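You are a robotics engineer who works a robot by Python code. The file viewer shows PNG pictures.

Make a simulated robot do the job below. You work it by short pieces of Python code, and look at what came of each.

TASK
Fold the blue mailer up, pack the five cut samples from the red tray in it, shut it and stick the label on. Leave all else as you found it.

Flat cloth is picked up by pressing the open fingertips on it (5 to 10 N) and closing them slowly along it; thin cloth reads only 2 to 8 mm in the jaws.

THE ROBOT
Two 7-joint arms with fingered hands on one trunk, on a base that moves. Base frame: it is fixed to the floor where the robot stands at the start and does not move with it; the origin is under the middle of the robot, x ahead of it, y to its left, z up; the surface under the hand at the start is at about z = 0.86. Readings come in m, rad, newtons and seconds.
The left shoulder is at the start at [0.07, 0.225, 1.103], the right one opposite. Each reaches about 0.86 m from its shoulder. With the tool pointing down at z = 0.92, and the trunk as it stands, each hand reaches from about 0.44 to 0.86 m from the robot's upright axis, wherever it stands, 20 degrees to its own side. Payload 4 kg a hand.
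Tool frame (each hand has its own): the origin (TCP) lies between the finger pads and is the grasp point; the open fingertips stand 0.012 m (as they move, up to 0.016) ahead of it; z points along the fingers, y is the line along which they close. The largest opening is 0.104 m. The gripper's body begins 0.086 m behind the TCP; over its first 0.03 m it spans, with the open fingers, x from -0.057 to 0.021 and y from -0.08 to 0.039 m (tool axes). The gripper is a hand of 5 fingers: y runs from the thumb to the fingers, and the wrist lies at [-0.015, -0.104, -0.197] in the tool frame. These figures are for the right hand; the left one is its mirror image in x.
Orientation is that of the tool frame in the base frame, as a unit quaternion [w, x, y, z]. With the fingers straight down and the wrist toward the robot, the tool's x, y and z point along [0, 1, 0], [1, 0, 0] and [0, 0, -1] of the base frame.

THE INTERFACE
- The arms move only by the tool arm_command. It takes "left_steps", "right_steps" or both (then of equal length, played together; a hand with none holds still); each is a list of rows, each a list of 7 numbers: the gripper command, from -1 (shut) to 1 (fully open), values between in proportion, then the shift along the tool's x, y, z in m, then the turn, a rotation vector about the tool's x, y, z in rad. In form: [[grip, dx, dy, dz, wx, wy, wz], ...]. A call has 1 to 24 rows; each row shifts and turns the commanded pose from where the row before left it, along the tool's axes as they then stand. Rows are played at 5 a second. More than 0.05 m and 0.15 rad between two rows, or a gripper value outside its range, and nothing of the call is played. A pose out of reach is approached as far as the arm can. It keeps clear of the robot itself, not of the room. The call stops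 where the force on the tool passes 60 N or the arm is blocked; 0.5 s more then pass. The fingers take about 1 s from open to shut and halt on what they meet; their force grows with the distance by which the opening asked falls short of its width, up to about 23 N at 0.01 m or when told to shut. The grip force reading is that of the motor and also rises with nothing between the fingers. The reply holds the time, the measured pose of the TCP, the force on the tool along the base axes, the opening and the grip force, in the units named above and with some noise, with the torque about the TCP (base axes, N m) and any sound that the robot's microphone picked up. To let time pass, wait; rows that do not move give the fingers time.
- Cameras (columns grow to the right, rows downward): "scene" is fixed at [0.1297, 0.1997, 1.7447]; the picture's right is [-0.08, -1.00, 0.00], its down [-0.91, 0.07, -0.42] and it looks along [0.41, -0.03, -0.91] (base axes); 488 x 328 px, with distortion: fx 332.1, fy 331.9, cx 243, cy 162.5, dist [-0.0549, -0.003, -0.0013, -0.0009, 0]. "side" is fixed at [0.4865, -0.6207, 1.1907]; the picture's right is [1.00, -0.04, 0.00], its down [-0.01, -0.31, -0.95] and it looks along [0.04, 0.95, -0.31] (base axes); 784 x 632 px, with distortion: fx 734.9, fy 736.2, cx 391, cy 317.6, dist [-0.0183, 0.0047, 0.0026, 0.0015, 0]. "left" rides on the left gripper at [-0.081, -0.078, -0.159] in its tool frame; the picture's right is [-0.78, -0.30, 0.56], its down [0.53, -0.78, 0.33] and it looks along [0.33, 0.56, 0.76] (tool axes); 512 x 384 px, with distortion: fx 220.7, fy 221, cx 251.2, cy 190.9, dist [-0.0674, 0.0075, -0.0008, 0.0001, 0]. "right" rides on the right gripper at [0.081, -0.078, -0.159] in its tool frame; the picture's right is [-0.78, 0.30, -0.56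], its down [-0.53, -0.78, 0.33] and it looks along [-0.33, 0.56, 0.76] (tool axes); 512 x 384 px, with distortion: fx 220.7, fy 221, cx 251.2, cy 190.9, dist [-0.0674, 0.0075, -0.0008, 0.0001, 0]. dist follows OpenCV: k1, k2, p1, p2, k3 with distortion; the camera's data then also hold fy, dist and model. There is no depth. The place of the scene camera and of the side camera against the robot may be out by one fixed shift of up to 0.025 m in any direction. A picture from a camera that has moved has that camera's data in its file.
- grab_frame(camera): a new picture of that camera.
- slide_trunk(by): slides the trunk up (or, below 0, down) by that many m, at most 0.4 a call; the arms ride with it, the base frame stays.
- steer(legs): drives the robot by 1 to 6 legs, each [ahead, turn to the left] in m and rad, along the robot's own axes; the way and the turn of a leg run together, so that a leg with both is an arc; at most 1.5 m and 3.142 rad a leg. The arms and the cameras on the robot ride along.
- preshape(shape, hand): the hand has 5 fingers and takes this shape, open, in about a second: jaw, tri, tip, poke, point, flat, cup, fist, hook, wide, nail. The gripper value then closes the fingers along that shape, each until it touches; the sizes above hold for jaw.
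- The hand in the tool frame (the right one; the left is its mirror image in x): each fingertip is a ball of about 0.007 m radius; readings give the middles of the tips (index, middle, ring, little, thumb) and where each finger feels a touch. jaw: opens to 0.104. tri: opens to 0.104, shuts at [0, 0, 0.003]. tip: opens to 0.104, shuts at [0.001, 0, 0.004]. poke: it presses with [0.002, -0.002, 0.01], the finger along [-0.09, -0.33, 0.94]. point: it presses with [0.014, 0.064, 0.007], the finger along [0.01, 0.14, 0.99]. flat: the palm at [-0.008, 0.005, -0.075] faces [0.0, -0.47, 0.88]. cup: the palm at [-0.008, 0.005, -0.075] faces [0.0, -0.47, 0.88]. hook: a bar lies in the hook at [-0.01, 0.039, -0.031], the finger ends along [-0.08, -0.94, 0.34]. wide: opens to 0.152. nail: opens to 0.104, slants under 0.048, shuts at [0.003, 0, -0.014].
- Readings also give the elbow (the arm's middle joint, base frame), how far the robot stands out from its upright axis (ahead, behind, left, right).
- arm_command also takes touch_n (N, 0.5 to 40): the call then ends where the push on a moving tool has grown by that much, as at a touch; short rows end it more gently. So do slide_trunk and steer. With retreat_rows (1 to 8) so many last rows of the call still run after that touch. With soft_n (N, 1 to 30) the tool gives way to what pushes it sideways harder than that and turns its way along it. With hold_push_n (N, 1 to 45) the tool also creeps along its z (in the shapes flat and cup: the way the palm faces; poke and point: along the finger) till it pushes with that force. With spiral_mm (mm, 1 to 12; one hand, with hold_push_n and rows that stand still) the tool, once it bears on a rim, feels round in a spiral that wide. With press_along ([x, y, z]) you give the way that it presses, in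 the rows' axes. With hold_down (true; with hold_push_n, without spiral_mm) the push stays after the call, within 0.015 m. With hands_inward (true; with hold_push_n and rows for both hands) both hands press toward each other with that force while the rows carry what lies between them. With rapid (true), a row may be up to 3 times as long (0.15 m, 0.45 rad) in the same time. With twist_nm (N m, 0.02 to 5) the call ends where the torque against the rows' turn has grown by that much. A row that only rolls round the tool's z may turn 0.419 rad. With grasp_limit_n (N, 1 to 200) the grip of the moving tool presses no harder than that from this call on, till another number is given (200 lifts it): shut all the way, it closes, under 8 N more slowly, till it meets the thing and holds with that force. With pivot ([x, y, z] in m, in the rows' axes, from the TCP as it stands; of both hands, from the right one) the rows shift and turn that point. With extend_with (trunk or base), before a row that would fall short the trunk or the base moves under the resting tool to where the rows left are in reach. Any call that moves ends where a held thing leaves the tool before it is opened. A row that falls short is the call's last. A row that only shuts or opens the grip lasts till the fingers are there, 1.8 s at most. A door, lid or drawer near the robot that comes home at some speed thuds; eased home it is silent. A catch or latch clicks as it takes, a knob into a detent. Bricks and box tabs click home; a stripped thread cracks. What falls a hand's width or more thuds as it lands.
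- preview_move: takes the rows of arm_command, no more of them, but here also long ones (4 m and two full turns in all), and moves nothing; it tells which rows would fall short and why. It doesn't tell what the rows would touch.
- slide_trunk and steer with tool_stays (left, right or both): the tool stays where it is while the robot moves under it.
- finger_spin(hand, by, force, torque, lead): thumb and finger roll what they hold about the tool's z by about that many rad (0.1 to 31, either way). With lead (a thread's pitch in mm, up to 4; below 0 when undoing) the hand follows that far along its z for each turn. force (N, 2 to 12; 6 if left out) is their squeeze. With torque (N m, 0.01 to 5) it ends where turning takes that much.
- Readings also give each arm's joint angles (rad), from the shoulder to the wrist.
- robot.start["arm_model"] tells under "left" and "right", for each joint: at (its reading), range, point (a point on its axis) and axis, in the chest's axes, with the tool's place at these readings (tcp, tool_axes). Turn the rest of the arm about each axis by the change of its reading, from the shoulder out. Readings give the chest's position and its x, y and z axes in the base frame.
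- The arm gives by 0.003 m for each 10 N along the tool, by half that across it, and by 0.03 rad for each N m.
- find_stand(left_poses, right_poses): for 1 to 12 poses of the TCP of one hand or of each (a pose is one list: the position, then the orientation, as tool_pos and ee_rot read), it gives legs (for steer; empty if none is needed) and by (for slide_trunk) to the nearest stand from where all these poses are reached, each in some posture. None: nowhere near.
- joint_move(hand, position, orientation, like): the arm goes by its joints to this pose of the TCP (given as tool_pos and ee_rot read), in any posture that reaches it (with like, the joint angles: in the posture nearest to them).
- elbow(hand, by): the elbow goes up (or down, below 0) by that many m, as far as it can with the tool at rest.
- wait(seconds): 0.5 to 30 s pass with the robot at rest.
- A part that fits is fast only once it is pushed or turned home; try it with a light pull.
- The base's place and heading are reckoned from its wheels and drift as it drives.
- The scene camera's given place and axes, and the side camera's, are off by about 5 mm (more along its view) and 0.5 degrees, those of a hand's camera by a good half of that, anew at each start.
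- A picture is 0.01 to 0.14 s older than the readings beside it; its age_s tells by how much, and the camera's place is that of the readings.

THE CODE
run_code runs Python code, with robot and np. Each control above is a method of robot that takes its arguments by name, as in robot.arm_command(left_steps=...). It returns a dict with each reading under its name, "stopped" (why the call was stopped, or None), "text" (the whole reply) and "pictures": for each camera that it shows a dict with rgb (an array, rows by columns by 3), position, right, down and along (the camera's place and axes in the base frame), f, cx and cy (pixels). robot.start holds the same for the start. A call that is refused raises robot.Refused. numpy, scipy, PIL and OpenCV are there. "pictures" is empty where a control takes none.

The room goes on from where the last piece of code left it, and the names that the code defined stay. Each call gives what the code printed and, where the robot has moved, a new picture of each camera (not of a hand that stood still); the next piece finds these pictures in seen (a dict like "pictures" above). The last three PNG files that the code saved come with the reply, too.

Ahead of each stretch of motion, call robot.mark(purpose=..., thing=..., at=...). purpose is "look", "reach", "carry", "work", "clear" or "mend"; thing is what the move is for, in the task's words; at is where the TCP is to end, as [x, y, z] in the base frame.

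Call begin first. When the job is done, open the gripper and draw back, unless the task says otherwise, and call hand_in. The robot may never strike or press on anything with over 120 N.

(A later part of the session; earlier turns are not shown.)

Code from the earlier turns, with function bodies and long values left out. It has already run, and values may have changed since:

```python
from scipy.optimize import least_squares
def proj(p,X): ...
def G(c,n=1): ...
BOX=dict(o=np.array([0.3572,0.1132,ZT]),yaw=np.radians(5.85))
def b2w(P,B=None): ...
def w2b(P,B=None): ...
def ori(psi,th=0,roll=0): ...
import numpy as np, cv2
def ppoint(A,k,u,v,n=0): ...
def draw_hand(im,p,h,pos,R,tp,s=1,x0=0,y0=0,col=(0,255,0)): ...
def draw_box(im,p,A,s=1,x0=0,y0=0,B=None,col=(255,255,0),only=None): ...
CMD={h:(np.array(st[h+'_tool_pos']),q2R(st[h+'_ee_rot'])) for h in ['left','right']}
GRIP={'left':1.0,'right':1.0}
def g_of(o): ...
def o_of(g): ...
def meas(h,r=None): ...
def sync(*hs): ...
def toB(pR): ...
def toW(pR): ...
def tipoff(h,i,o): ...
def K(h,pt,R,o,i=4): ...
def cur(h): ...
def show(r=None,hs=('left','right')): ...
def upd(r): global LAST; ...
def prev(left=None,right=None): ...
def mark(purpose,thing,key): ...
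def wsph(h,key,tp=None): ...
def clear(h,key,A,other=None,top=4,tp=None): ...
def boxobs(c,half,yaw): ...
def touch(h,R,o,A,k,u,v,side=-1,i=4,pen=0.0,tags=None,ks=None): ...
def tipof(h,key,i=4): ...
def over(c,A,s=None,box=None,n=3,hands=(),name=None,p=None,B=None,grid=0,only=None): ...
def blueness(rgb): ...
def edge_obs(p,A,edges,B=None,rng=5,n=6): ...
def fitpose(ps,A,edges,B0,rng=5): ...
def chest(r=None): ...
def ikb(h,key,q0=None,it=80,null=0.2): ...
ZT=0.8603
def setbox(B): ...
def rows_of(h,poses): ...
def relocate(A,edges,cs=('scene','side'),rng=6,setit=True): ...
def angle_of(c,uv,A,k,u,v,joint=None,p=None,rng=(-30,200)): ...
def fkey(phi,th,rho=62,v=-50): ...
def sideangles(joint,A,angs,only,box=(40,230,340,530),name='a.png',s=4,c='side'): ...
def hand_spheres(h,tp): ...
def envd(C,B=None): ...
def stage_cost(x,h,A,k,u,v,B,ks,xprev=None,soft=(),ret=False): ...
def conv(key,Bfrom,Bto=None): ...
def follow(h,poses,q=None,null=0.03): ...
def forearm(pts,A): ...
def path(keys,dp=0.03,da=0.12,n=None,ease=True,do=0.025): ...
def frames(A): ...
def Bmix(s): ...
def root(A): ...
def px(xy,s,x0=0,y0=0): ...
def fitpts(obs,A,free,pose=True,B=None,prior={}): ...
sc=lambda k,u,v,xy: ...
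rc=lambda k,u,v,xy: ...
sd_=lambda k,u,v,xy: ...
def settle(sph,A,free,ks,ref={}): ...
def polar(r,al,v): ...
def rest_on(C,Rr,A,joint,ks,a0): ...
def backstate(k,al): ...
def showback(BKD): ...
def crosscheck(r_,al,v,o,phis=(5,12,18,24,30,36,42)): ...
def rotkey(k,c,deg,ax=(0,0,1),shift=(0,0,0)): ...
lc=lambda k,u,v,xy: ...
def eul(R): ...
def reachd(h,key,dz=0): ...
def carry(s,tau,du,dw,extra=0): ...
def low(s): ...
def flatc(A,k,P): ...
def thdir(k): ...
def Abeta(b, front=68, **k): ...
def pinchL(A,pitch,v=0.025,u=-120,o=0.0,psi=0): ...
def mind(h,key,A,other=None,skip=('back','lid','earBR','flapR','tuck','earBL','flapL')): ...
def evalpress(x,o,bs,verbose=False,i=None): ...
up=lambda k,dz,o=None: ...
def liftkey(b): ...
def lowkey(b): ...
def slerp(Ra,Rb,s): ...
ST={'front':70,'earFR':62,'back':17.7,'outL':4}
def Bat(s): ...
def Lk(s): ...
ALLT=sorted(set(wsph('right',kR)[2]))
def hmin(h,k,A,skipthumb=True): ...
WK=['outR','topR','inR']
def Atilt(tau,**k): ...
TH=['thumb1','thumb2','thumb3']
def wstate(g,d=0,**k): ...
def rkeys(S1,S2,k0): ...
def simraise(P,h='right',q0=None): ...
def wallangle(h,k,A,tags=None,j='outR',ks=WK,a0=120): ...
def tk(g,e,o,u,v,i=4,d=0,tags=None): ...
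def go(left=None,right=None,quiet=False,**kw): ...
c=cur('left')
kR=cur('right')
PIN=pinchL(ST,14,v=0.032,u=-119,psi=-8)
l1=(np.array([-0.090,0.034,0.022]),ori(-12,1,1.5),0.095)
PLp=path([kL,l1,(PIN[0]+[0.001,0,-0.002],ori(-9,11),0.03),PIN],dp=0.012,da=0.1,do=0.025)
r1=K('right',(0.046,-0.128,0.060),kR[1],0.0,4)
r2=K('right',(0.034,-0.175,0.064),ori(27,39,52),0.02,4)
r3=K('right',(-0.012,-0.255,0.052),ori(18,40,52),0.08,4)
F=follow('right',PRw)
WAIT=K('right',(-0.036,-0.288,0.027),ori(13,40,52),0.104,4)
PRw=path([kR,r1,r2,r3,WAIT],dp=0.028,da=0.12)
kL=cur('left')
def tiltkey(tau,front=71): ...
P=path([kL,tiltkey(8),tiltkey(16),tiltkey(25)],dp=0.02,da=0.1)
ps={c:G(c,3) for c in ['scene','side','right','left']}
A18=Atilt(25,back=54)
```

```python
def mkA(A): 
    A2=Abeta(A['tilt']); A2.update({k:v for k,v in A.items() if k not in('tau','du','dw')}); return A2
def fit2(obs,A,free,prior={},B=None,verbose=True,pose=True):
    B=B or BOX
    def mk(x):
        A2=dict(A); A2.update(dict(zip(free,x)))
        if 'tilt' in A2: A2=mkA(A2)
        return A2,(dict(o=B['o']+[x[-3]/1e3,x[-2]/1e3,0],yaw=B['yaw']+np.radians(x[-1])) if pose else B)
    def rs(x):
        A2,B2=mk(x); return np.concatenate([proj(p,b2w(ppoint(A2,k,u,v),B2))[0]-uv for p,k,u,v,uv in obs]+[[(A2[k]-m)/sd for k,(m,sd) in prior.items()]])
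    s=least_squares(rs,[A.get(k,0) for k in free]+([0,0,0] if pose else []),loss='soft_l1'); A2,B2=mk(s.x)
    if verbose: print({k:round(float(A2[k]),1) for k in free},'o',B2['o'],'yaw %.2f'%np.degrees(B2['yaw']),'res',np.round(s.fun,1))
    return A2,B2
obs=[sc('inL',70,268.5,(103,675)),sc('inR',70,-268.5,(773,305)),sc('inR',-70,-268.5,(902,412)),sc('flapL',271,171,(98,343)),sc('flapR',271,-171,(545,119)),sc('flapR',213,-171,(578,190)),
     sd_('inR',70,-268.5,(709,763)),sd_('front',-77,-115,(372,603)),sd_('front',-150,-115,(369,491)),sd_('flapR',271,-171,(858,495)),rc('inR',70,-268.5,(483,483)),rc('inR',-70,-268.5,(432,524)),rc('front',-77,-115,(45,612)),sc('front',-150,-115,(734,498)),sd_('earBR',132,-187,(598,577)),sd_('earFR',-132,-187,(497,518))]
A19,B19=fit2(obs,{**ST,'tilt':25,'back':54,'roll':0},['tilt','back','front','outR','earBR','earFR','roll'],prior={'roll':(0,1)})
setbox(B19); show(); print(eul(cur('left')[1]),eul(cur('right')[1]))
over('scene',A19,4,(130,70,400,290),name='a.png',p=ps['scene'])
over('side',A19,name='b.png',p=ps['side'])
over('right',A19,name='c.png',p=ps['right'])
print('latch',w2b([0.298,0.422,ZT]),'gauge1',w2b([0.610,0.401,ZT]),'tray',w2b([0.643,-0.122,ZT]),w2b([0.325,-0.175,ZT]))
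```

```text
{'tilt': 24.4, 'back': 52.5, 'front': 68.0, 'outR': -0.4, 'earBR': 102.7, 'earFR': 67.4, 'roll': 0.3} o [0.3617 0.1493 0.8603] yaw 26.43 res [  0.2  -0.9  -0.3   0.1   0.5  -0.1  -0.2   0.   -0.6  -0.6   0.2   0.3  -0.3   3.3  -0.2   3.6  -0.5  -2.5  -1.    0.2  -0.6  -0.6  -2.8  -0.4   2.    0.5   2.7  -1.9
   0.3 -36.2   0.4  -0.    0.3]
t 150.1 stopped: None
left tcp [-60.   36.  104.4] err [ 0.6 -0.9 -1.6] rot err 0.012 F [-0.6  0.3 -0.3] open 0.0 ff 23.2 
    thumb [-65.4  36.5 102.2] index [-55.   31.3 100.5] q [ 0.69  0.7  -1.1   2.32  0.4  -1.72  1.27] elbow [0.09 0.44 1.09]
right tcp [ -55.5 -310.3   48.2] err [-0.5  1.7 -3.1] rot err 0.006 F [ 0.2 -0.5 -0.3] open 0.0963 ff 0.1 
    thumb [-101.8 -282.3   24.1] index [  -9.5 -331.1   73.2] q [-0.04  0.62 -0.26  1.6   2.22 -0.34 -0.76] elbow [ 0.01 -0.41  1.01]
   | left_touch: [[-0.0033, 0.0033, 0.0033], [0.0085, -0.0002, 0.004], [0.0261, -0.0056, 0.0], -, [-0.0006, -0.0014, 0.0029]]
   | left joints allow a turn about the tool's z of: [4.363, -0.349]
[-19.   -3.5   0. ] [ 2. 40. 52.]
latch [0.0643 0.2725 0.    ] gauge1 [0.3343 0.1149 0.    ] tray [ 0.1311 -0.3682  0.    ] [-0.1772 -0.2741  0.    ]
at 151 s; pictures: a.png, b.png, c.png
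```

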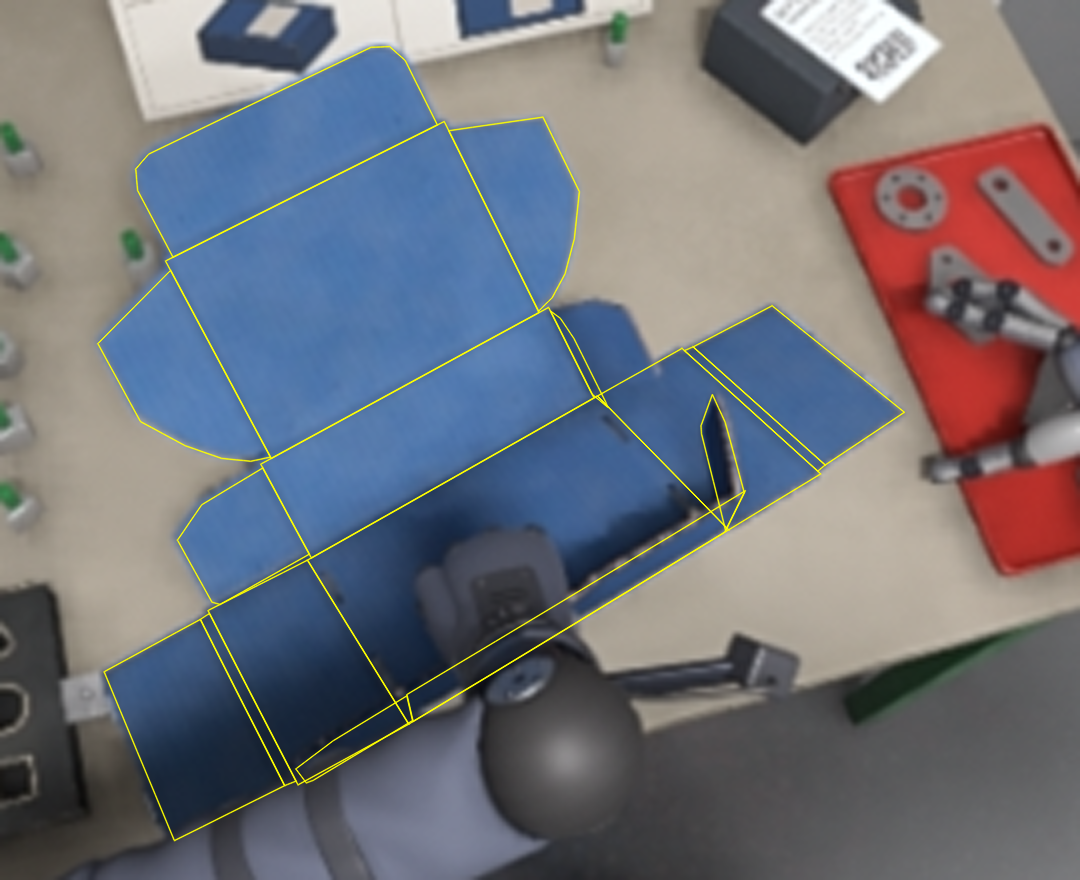

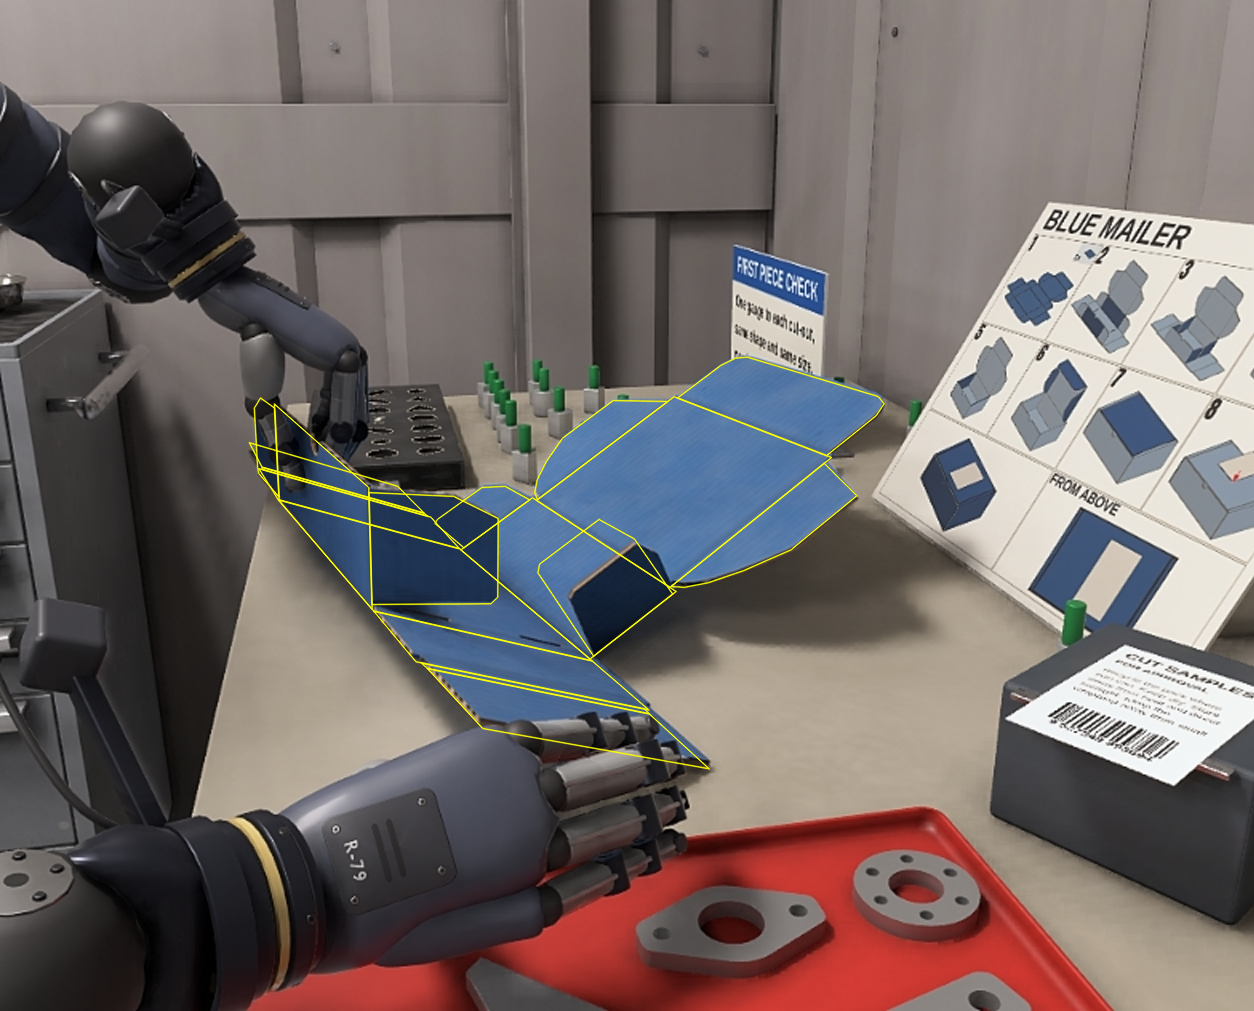

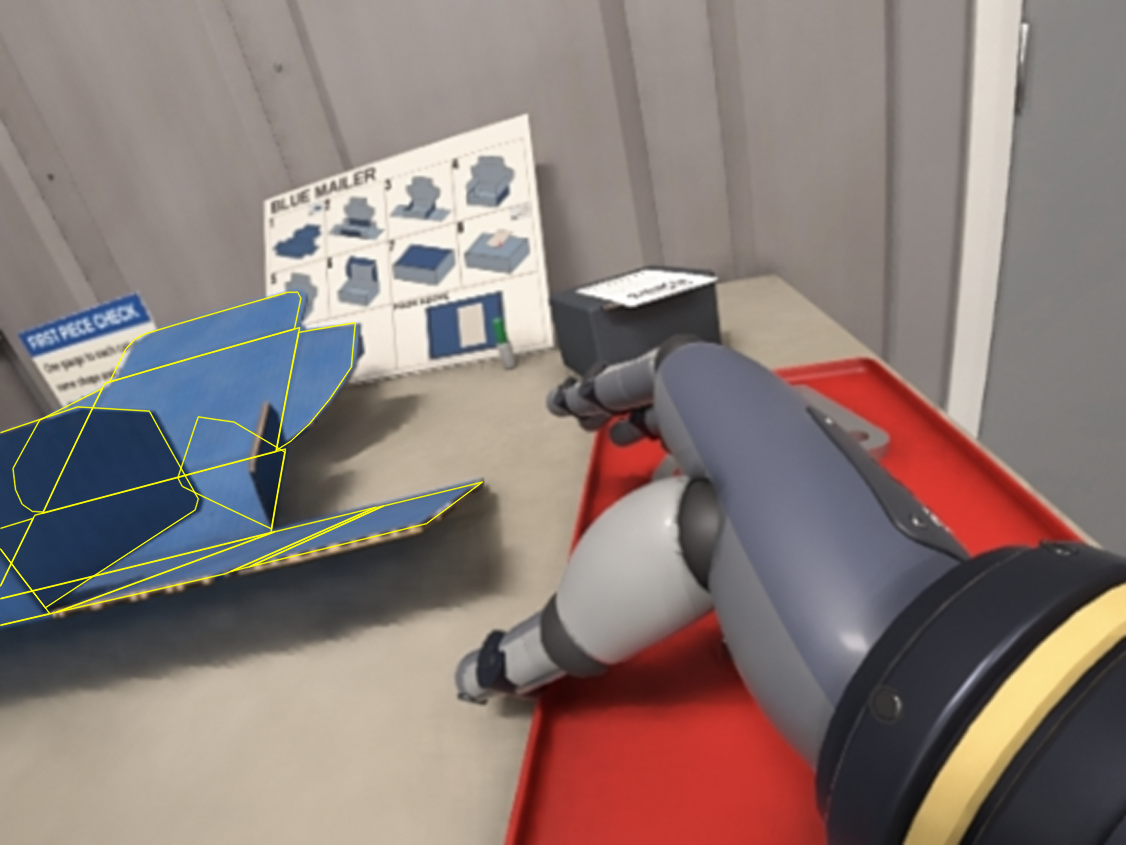

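```python
ST.update(back=54,earBR=66,earFR=66,front=69); sync('right'); kL=cur('left'); kR=cur('right')
def tiltkey(tau,front=69): return pinchL(Atilt(tau,front=front),14-0.7*tau,v=0.0365,u=-116.7,psi=-19)
print(np.round(tiltkey(24.4,68)[0]*1e3),np.round(kL[0]*1e3))
K0=K('right',(-0.035,-0.237,0.0145),ori(11,40,52),0.104,4)
RK=[tk(g,(11,40,52),0.104,u,v) for g,u,v in [(30,-40,-231),(44,-43,-227),(58,-46,-219),(73,-48,-208)]]
Pin=path([kR,K('right',(-0.066,-0.266,0.019),ori(7,40,52),0.104,4),K0],dp=0.022); 
K1=tk(21,(11,40,52),0.104,-37,-235)
Pup=path([K1]+RK,dp=0.02); Pmid=path([K0,K1],n=5,ease=False)
PRr=Pin+Pmid+Pup
PLl=[kL]*(len(Pin)-1)+path([kL,tiltkey(16),tiltkey(8),up(tiltkey(0),-0.0005)],n=6)
print(len(Pin),len(Pmid),len(Pup),len(PLl))
for k in Pin: print(np.round(tipof('right',k)*1e3),clear('right',k,A19|{'earBR':66},top=4))
simraise([K0]+Pmid[-1:]+Pup)
prev(right=PRr,left=PLl+[PLl[-1]]*(len(PRr)-len(PLl)))
```

```text
[-62.  36. 105.] [-61.  37. 106.]
6 5 7 11
[ -93. -279.   23.] tray/thumb3 11 table/thumb3 14 inR/thumb3 43 inR/thumb2 45
[ -78. -273.   21.] table/thumb3 12 tray/thumb3 15 inR/thumb3 32 inR/thumb2 32
[ -64. -265.   19.] table/thumb3 10 tray/flange 20 inR/thumb2 22 inR/thumb3 23
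[ -52. -255.   17.] table/thumb3 8 inR/thumb2 14 inR/thumb3 16 tray/flange 18
[ -40. -243.   15.] inR/thumb2 4 table/thumb3 6 inR/thumb3 13 tray/flange 16
[ -35. -237.   15.] inR/thumb2 -0 table/thumb3 6 inR/thumb3 11 tray/flange 16
th 18 thumb2 fi 0 ring3 [11. 40. 52.] 0.104 thumb [ -35. -235.  -23.] index [  65. -286.   14.] [ 2.09 -0.47 -0.71] inR 10
th 21 thumb2 fi 0 ring3 [11. 40. 52.] 0.104 thumb [ -37. -235.  -20.] index [  63. -288.   14.] [ 2.06 -0.46 -0.66] inR 11
th 25 thumb2 fi 0 ring3 [11. 40. 52.] 0.104 thumb [ -38. -233.  -19.] index [  62. -288.   12.] [ 2.02 -0.43 -0.61] inR 11
th 32 thumb2 fi 0 ring3 [11. 40. 52.] 0.104 thumb [ -40. -230.  -14.] index [  59. -289.    9.] [ 1.97 -0.37 -0.5 ] inR 10
th 39 thumb2 fi 0 ring3 [11. 40. 52.] 0.104 thumb [ -42. -229.   -9.] index [  58. -290.    7.] [ 1.91 -0.3  -0.39] inR 10
th 47 thumb3 fi 0 ring3 [11. 40. 52.] 0.104 thumb [ -44. -225.   -7.] index [  56. -288.   -0.] [ 1.84 -0.22 -0.25] inR 10
th 57 thumb3 fi 0 ring3 [11. 40. 52.] 0.104 thumb [ -46. -220.   -7.] index [  54. -283.  -11.] [ 1.73 -0.09 -0.07] inR 11
th 67 thumb3 fi 61 index3 [11. 40. 52.] 0.104 thumb [ -47. -212.   -7.] index [  53. -273.  -22.] [ 1.86  0.14 -0.05] inR 15
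th 73 thumb3 fi 65 index3 [11. 40. 52.] 0.104 thumb [ -48. -208.   -7.] index [  52. -268.  -28.] [ 1.93  0.19 -0.11] inR 21
every row is in reach
left fingertips at the last pose, as now bent (base frame): [[0.272, 0.138, 0.896], [0.266, 0.153, 0.895], [0.26, 0.168, 0.898], [0.258, 0.184, 0.91], [0.259, 0.14, 0.894]]
right fingertips at the last pose, as now bent (base frame): [[0.491, 0.001, 0.996], [0.499, -0.006, 0.983], [0.505, -0.018, 0.972], [0.506, -0.042, 0.968], [0.386, -0.011, 0.947]]
at 153 s; pictures: scene, side
```

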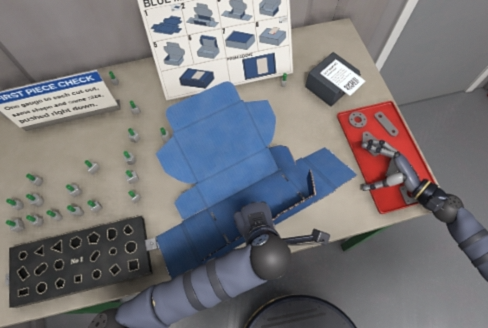

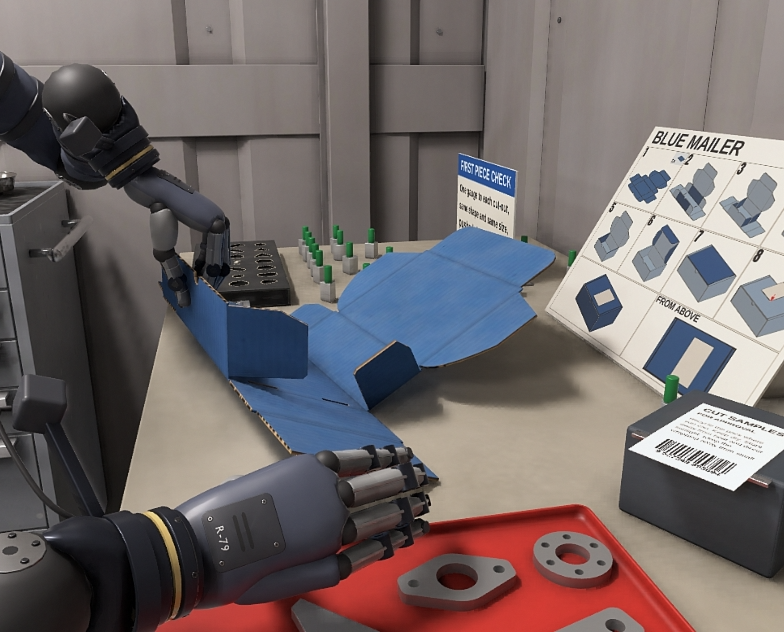

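```python
mark('work','blue mailer: thumb under the right side wall, base laid flat',Pmid[-1])
r=go(right=Pin+Pmid,left=PLl)
ps={c:G(c,3) for c in ['scene','side','right','left']}
A20=wstate(19,4)
over('scene',A20,4,(130,70,400,290),name='a.png',p=ps['scene'])
over('side',A20,name='b.png',p=ps['side'])
over('right',A20,name='c.png',p=ps['right'])
```

```text
t 155.6 stopped: None
left tcp [-91.9  35.3  38.8] err [-0.7 -1.2  0.8] rot err 0.003 F [ 0.4 -0.4  3.8] open 0.0 ff 22.8 
    thumb [-96.9  40.   34. ] index [-87.9  29.4  37.1] q [ 0.47  0.71 -1.39  2.31 -0.3  -1.56  1.46] elbow [0.04 0.44 1.06]
right tcp [  10.7 -258.1   49. ] err [-1.4 -1.   1.5] rot err 0.009 F [-0.7 -0.  -1.2] open 0.0927 ff 0.1 
    thumb [ -36.4 -237.3   26.4] index [  59.9 -272.4   74.6] q [ 0.23  0.53 -0.47  1.41  2.16 -0.41 -0.71] elbow [ 0.08 -0.37  1.01]
   | left_touch: [[-0.0047, 0.001, 0.0039], [0.0064, -0.0009, 0.0066], [0.0262, -0.0052, 0.0], -, [0.0031, -0.0043, 0.003]]
   | right_touch: [-, -, -, -, [0.011, -0.0466, -0.0411]]
   | left joints allow a turn about the tool's z of: [1.745, -1.222]
   | right joints allow a turn about the tool's z of: [0.175, -1.396]
at 156 s; pictures: scene, right, left, side, a.png, b.png, c.png
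```

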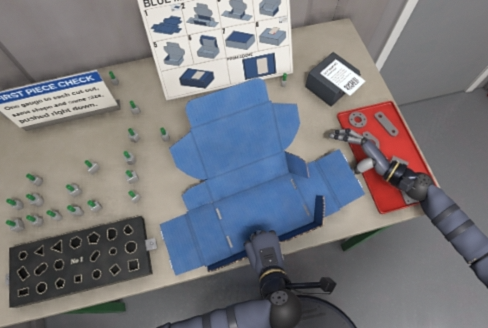

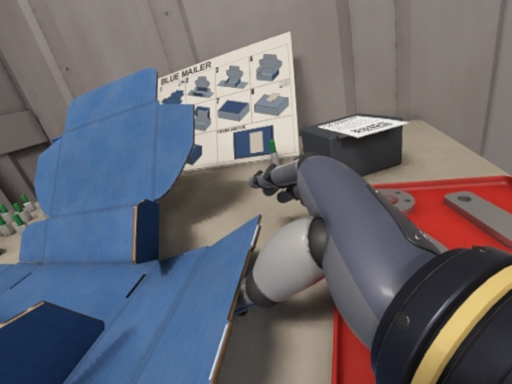

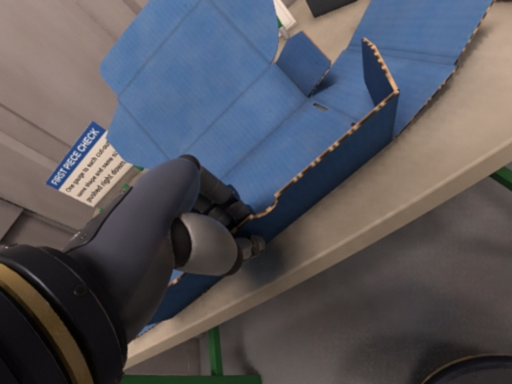

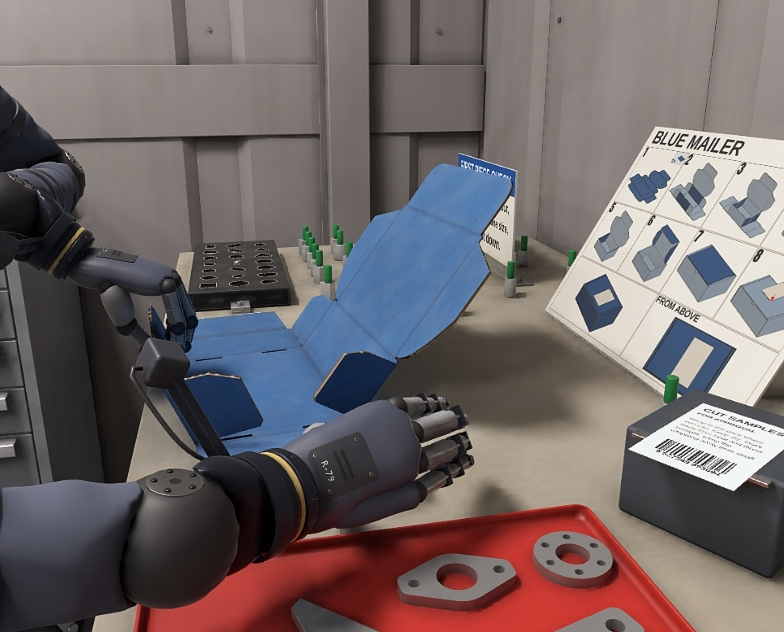

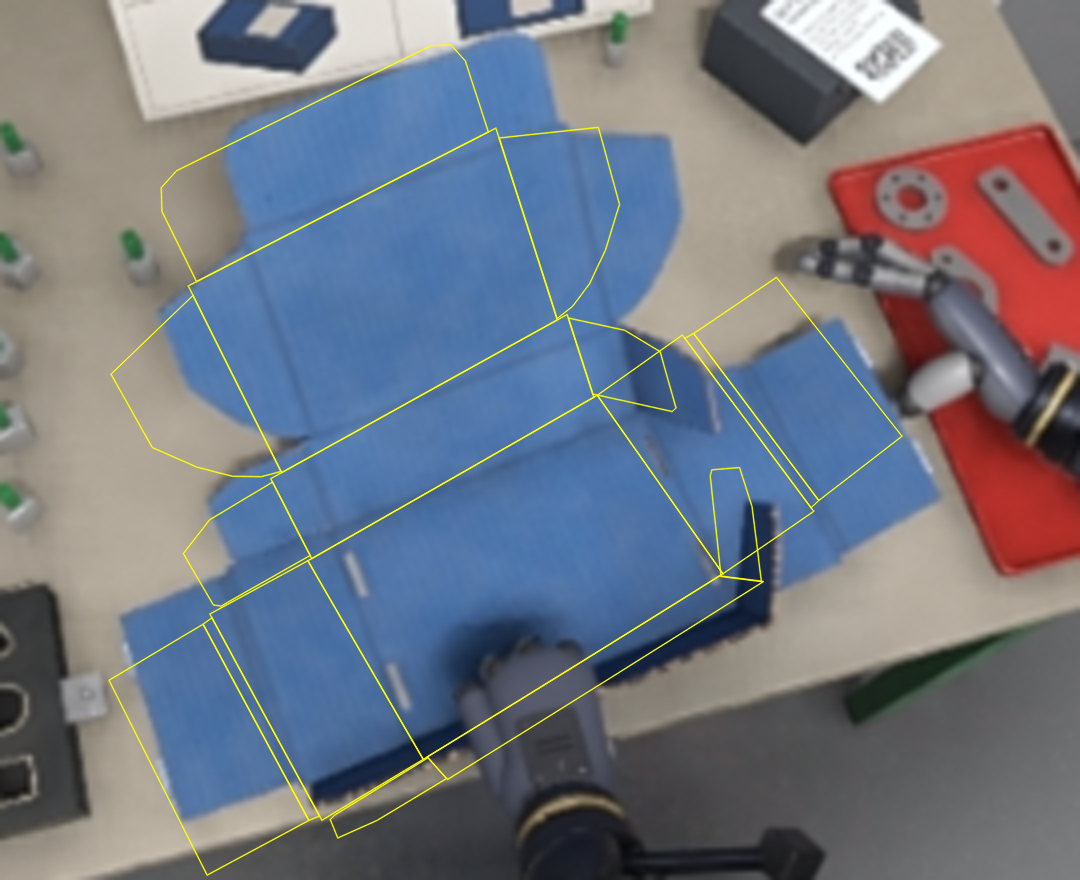

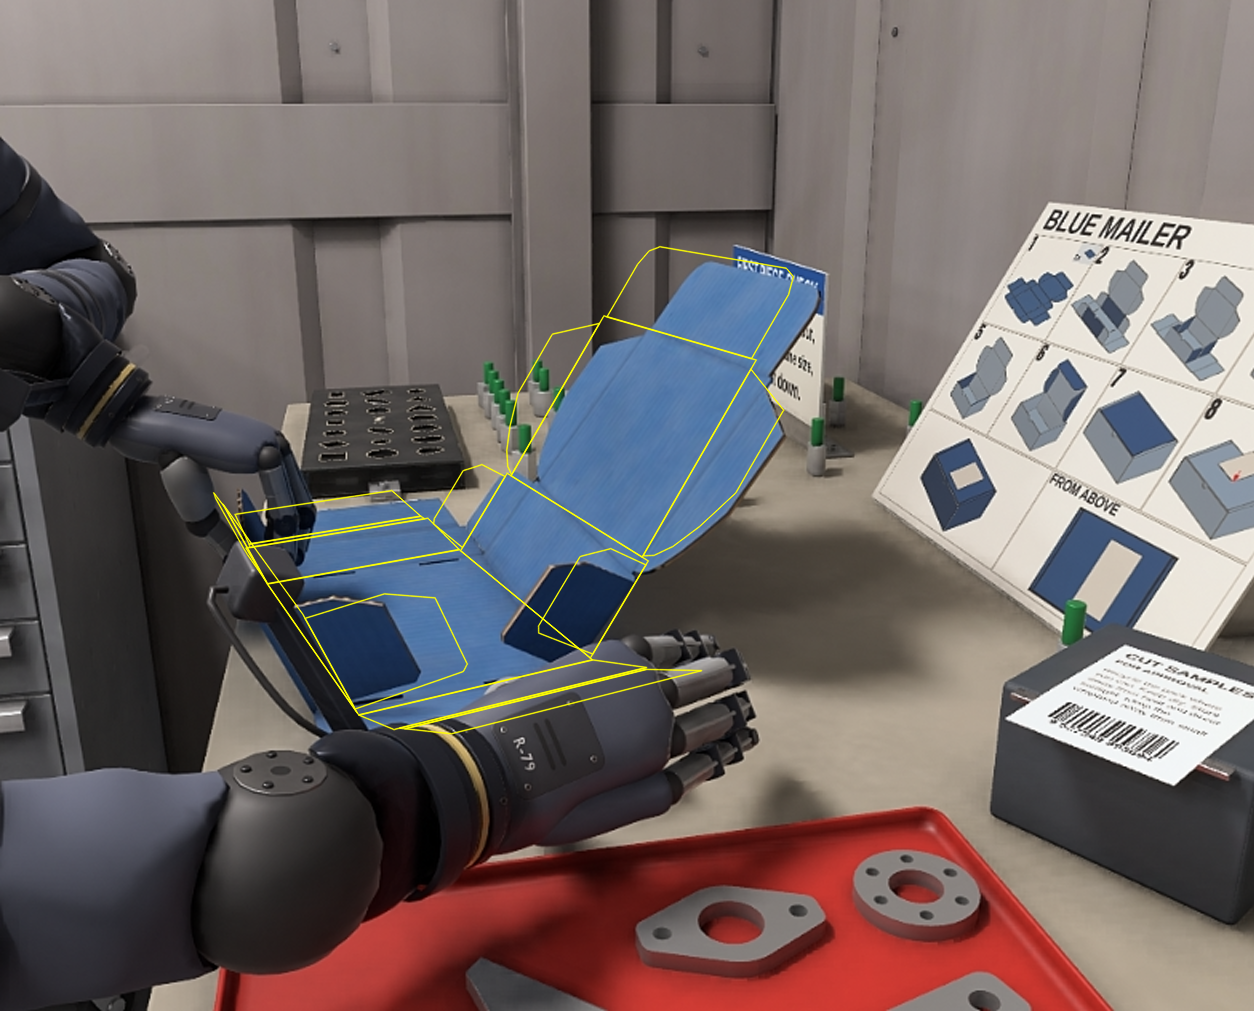

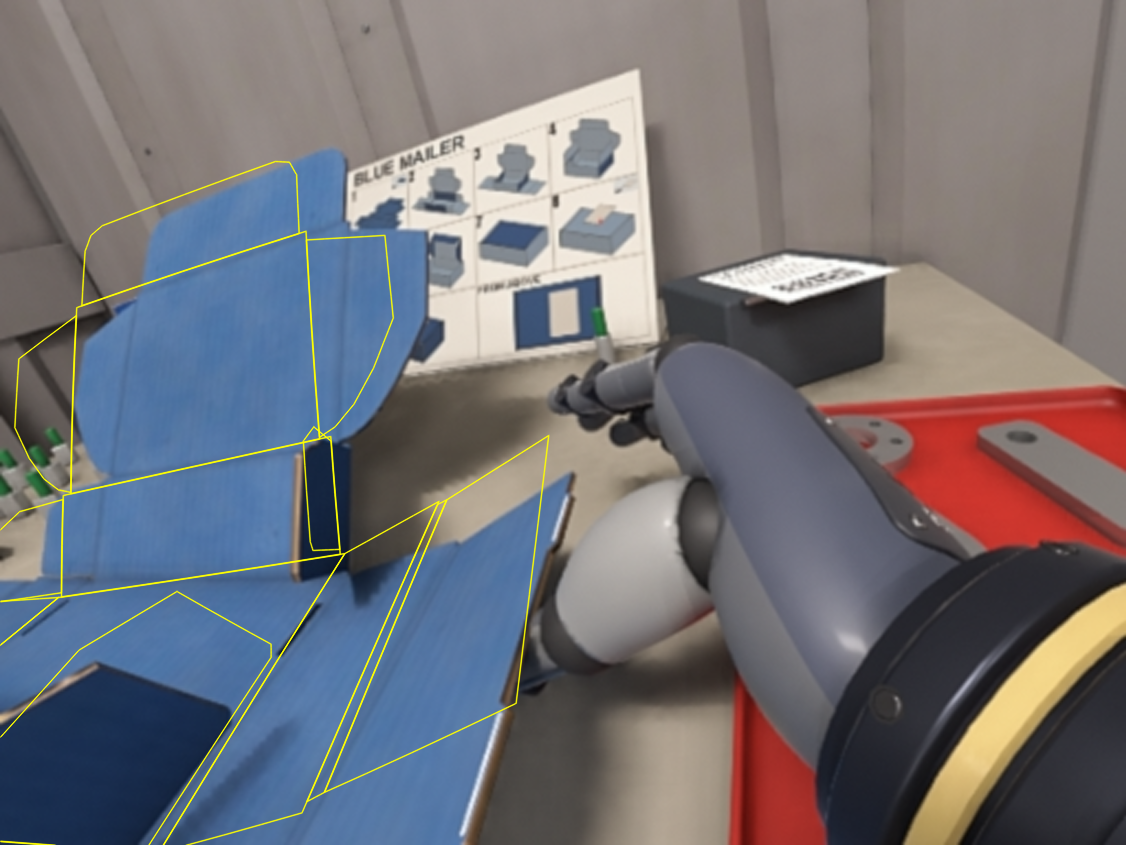

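```python
obs=[sc('inL',70,268.5,(121,618)),sc('inL',-70,268.5,(183,821)),sc('inR',70,-268.5,(839,318)),sc('inR',-70,-268.5,(940,497)),sc('flapL',271,171,(160,315)),sc('flapR',271,-171,(668,136)),sc('flapR',213,-171,(682,214)),
     sc('outR',-77,-192,(841,561)),sd_('flapR',271,-171,(784,428)),rc('inR',70,-268.5,(571,474)),rc('outR',77,-192,(447,540)),rc('back',77,-115,(351,573)),sc('front',-150,-115,(768,623)),sc('earFL',-132,187,(312,800)),
     sd_('earBR',132,-187,(551,568)),sd_('earBR',84,-187,(503,635)),sd_('earFR',-132,-187,(384,603)),rc('earFR',-132,-187,(97,663)),rc('earFR',-84,-187,(229,707))]
obs.pop(-1); obs.pop(-1)
def fit3(obs,A,free,prior={},**kw):
    # 'dl' is the roll-over angle shared by both top creases
    class D(dict): pass
    global mkA
    old=mkA
    def m2(A):
        A2={k:v for k,v in A.items() if k!='tilt'}
        for s in 'RL':
            if 'dl'+s in A2: A2['top'+s]=A2['in'+s]=A2['dl'+s]/2
        return A2
    mkA=m2
    try: return fit2(obs,{**A,'tilt':0},free,prior,**kw)
    finally: mkA=old
B0_=dict(o=np.array([0.356,0.138,ZT]),yaw=np.radians(16.5))
A20,B20=fit3(obs,{**ST,'outR':15,'dlR':14},['back','front','outR','dlR','earBR','earFR','outL'],prior={'outL':(3,2)},B=B0_)
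setbox(B20); show(); print(eul(cur('left')[1]),eul(cur('right')[1]))
over('scene',A20,4,(130,70,400,290),name='a.png',p=ps['scene'])
over('left',A20,name='b.png',p=ps['left'])
over('right',A20,name='c.png',p=ps['right'])
```

```text
{'back': 50.7, 'front': 67.9, 'outR': 19.4, 'dlR': 7.2, 'earBR': 67.5, 'earFR': 68.7, 'outL': 1.8} o [0.36   0.1395 0.8603] yaw 17.19 res [-0.8 -0.1 -0.6 -0.1 -0.9 -0.2 -0.6 -0.3 -1.  -1.3 -0.2  0.4 -0.3  1.1 -1.  -0.5 -0.8  6.5  0.8 -0.5  2.7 -0.8 -0.3  3.   1.2 -0.1 -0.6  1.4  0.1  0.3 -0.7  0.1  0.2
  0.1 -0.6]
t 155.6 stopped: None
left tcp [-91.8  29.   38.8] err [-0.5 -1.2  0.8] rot err 0.003 F [ 0.4 -0.3  3.8] open 0.0 ff 22.8 
    thumb [-97.5  32.8  34. ] index [-87.   23.8  37.1] q [ 0.47  0.71 -1.39  2.31 -0.3  -1.56  1.46] elbow [0.04 0.44 1.06]
right tcp [  56.5 -244.1   49. ] err [-1.2 -1.2  1.5] rot err 0.009 F [-0.7 -0.1 -1.2] open 0.0927 ff 0.1 
    thumb [   6.7 -231.3   26.4] index [ 107.4 -250.4   74.6] q [ 0.23  0.53 -0.47  1.41  2.16 -0.41 -0.71] elbow [ 0.08 -0.37  1.01]
   | left_touch: [[-0.0047, 0.001, 0.0039], [0.0064, -0.0009, 0.0066], [0.0262, -0.0052, 0.0], -, [0.0031, -0.0043, 0.003]]
   | right_touch: [-, -, -, -, [0.011, -0.0466, -0.0411]]
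   | left joints allow a turn about the tool's z of: [1.745, -1.222]
   | right joints allow a turn about the tool's z of: [0.175, -1.396]
[-9.8 14.   0. ] [20.2 40.  52. ]
at 156 s; pictures: a.png, b.png, c.png
```

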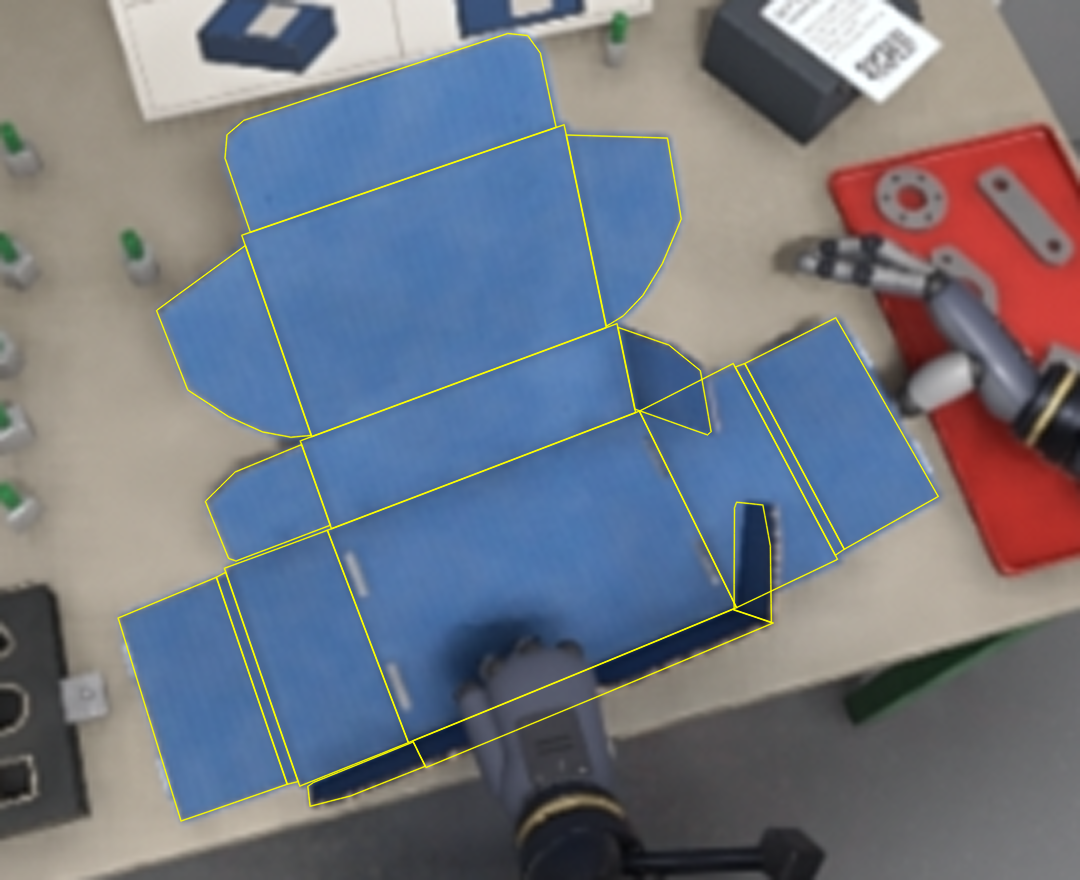

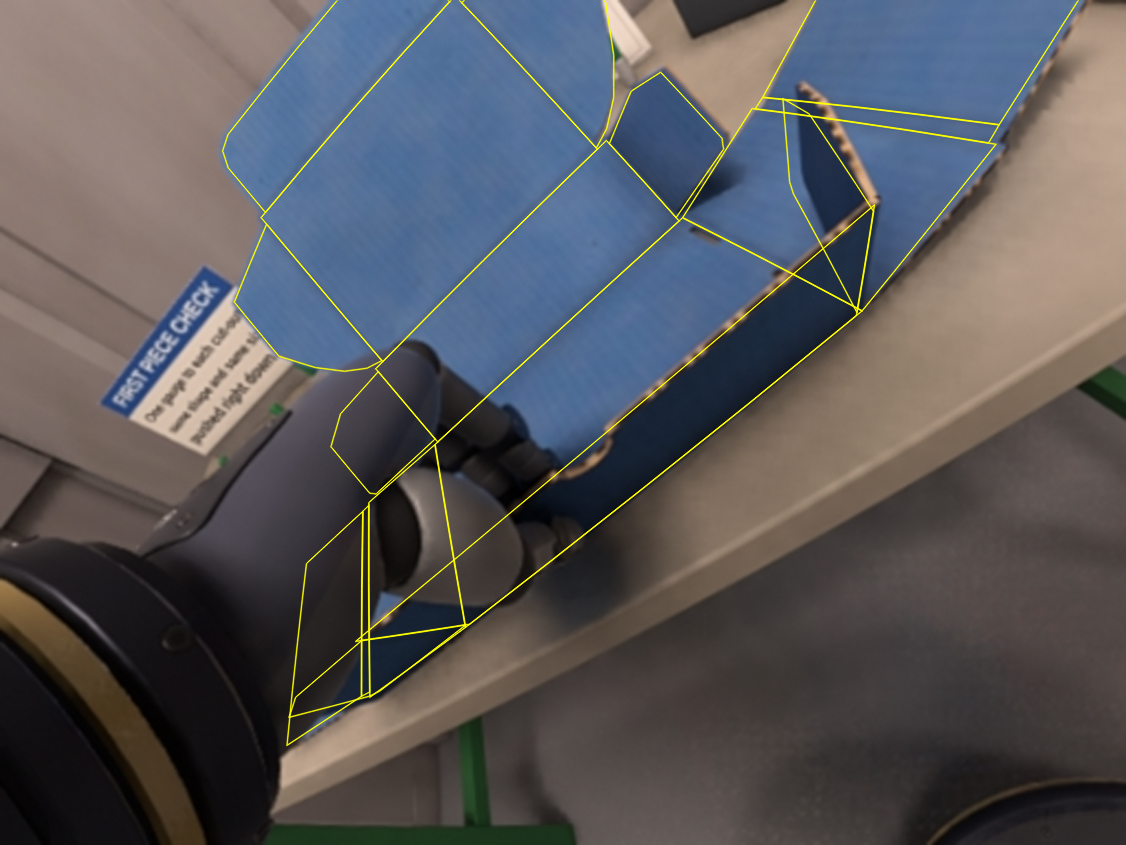

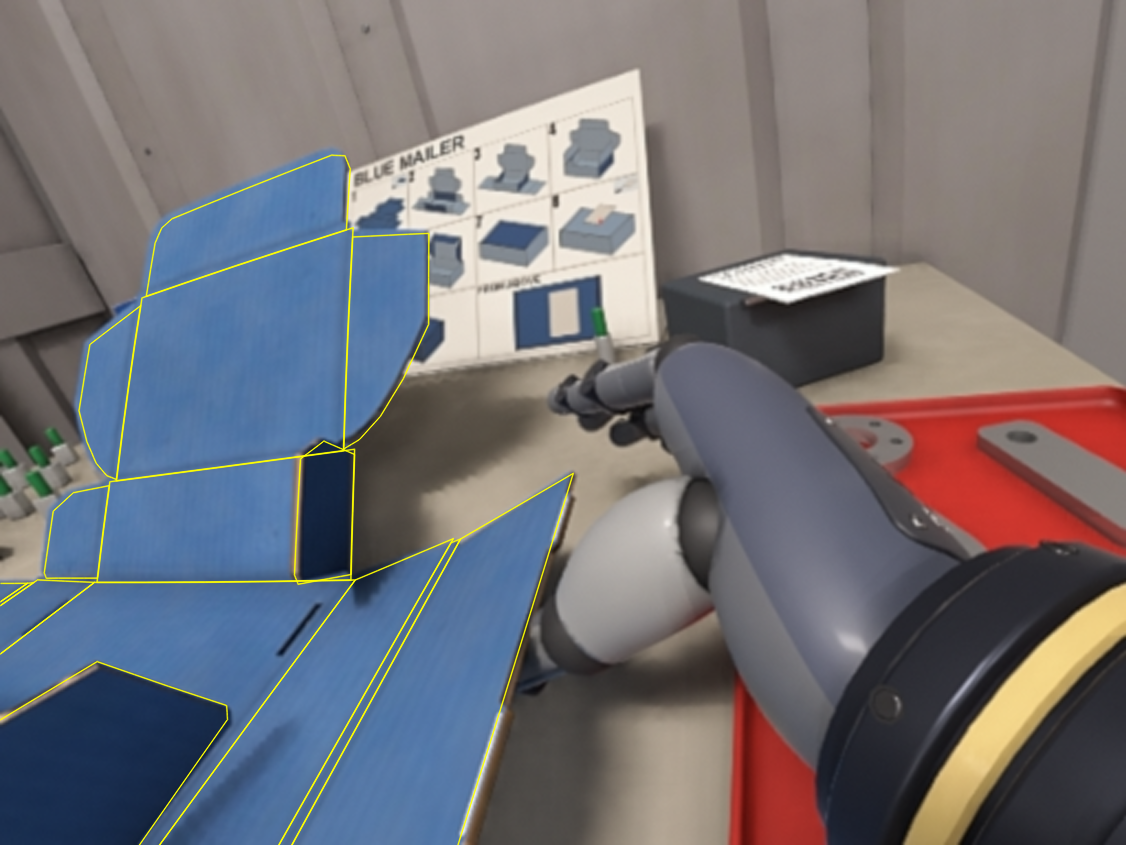

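```python
ST.update(back=50.5,earBR=66,earFR=65,front=68,outL=2,topR=3,inR=3); kR=cur('right')
def wstate(g,d=6,**k): return {**ST,'outR':g,'topR':d/2,'inR':d/2,**k}
def tk(g,e,o,u,v,i=4,d=6,tags=None): return touch('right',ori(*e),o,wstate(g,d),'inR',u,v,side=-1,i=i,tags=tags or (TH if i==4 else ALLT),ks=WK)
RK=[tk(g,(ps_,40,52),0.104,u,v) for g,ps_,u,v in [(29,15,-8,-231),(42,12,-23,-227),(56,12,-27,-220),(72,13,-28,-208)]]
Pup=path([kR]+RK,dp=0.018); simraise(Pup)
print(clear('right',Pup[-1],wstate(72,earBR=82,earFR=84),cur('left'),top=6))
prev(right=Pup)
```

```text
th 22 thumb2 fi 0 little3 [18.6 40.  52. ] 0.104 thumb [   2. -229.  -17.] index [ 106. -273.   17.] [ 2.06 -0.38 -0.63] inR 8
th 28 thumb2 fi 0 little3 [15.7 40.  52. ] 0.104 thumb [  -6. -230.  -13.] index [  97. -282.   14.] [ 2.   -0.25 -0.51] inR 11
th 33 thumb2 fi 0 little3 [13.5 40.  52. ] 0.104 thumb [ -14. -231.   -9.] index [  87. -288.   10.] [ 1.94 -0.1  -0.37] inR 12
th 40 thumb3 fi 0 little3 [12.1 40.  52. ] 0.104 thumb [ -22. -228.   -7.] index [  79. -289.    3.] [ 1.96  0.11 -0.26] inR 11
th 49 thumb3 fi 0 little3 [12. 40. 52.] 0.104 thumb [ -26. -224.   -7.] index [  75. -286.   -7.] [ 2.07  0.22 -0.29] inR 13
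th 58 thumb3 fi 0 ring3 [12. 40. 52.] 0.104 thumb [ -27. -218.   -7.] index [  73. -280.  -16.] [ 2.15  0.3  -0.35] inR 13
th 67 thumb3 fi 59 index3 [12.6 40.  52. ] 0.104 thumb [ -28. -211.   -7.] index [  73. -270.  -25.] [ 2.2   0.34 -0.39] inR 18
th 72 thumb3 fi 63 index3 [13. 40. 52.] 0.104 thumb [ -28. -208.   -7.] index [  73. -265.  -30.] [ 2.21  0.35 -0.4 ] inR 23
inR/thumb3 -0 topR/thumb3 4 outR/thumb3 9 inR/thumb2 13 earFR/thumb3 22 topR/thumb2 26
every row is in reach
right fingertips at the last pose, as now bent (base frame): [[0.483, -0.018, 0.997], [0.49, -0.026, 0.984], [0.495, -0.039, 0.972], [0.493, -0.063, 0.968], [0.383, -0.016, 0.949]]
at 158 s; pictures: scene, side
```

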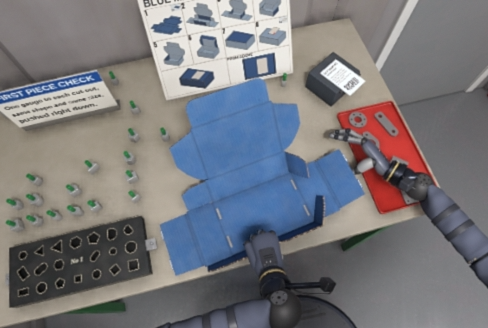

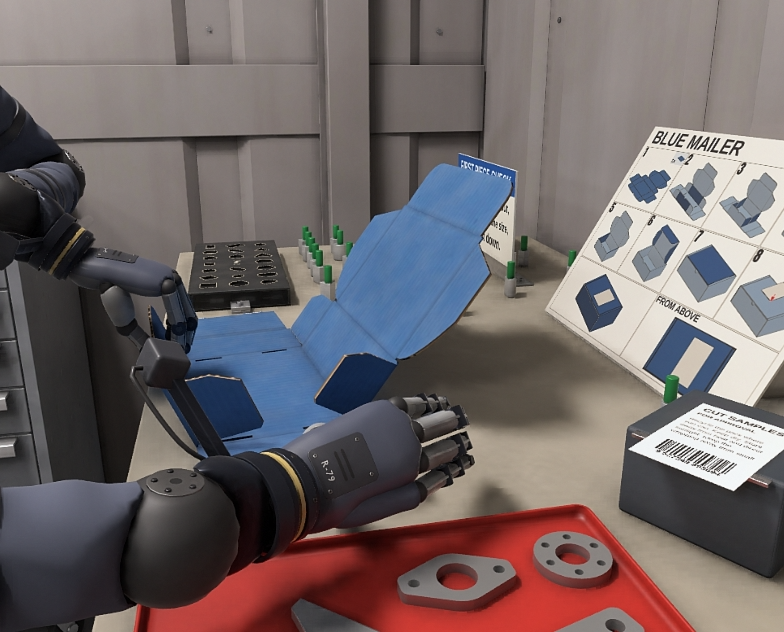

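```python
mark('work','blue mailer: raise the right side wall',Pup[-1])
r=go(right=Pup); show(hs=('left',))
ps={c:G(c,3) for c in ['scene','side','right','left']}
A21=wstate(72,earBR=82,earFR=84)
over('scene',A21,4,(130,70,400,290),name='a.png',p=ps['scene'])
over('left',A21,name='b.png',p=ps['left'])
over('side',A21,name='c.png',p=ps['side'])
```

```text
t 160.6 stopped: None
right tcp [  20.7 -174.3  110.1] err [-1.1 -1.1  0.2] rot err 0.003 F [-0.  -1.5 -1. ] open 0.0936 ff 0.0 
    thumb [ -24.1 -154.2   89.6] index [  70.6 -186.7  135.6] q [ 0.44  0.82 -1.04  1.86  2.28  0.3  -0.53] elbow [ 0.12 -0.44  1.08]
   | left_touch: [[-0.0022, 0.0021, 0.0036], [0.0116, 0.0005, 0.0038], [0.0268, -0.0037, 0.0005], -, [0.0021, -0.002, 0.0023]]
   | right_touch: [-, -, -, -, [0.005, -0.0599, 0.0098]]
   | right joints allow a turn about the tool's z of: [0.524, -0.175]
t 160.6 stopped: None
left tcp [-90.4  29.4  37.5] err [ 0.9 -0.8 -0.5] rot err 0.006 F [0.3 2.2 1.6] open 0.0 ff 22.9 
    thumb [-96.1  31.4  32.3] index [-84.4  27.   35.6] q [ 0.47  0.72 -1.39  2.31 -0.3  -1.56  1.46] elbow [0.04 0.44 1.06]
   | left_touch: [[-0.0022, 0.0021, 0.0036], [0.0116, 0.0005, 0.0038], [0.0268, -0.0037, 0.0005], -, [0.0021, -0.002, 0.0023]]
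   | right_touch: [-, -, -, -, [0.005, -0.0599, 0.0098]]
   | right joints allow a turn about the tool's z of: [0.524, -0.175]
at 161 s; pictures: scene, right, side, a.png, b.png, c.png
```

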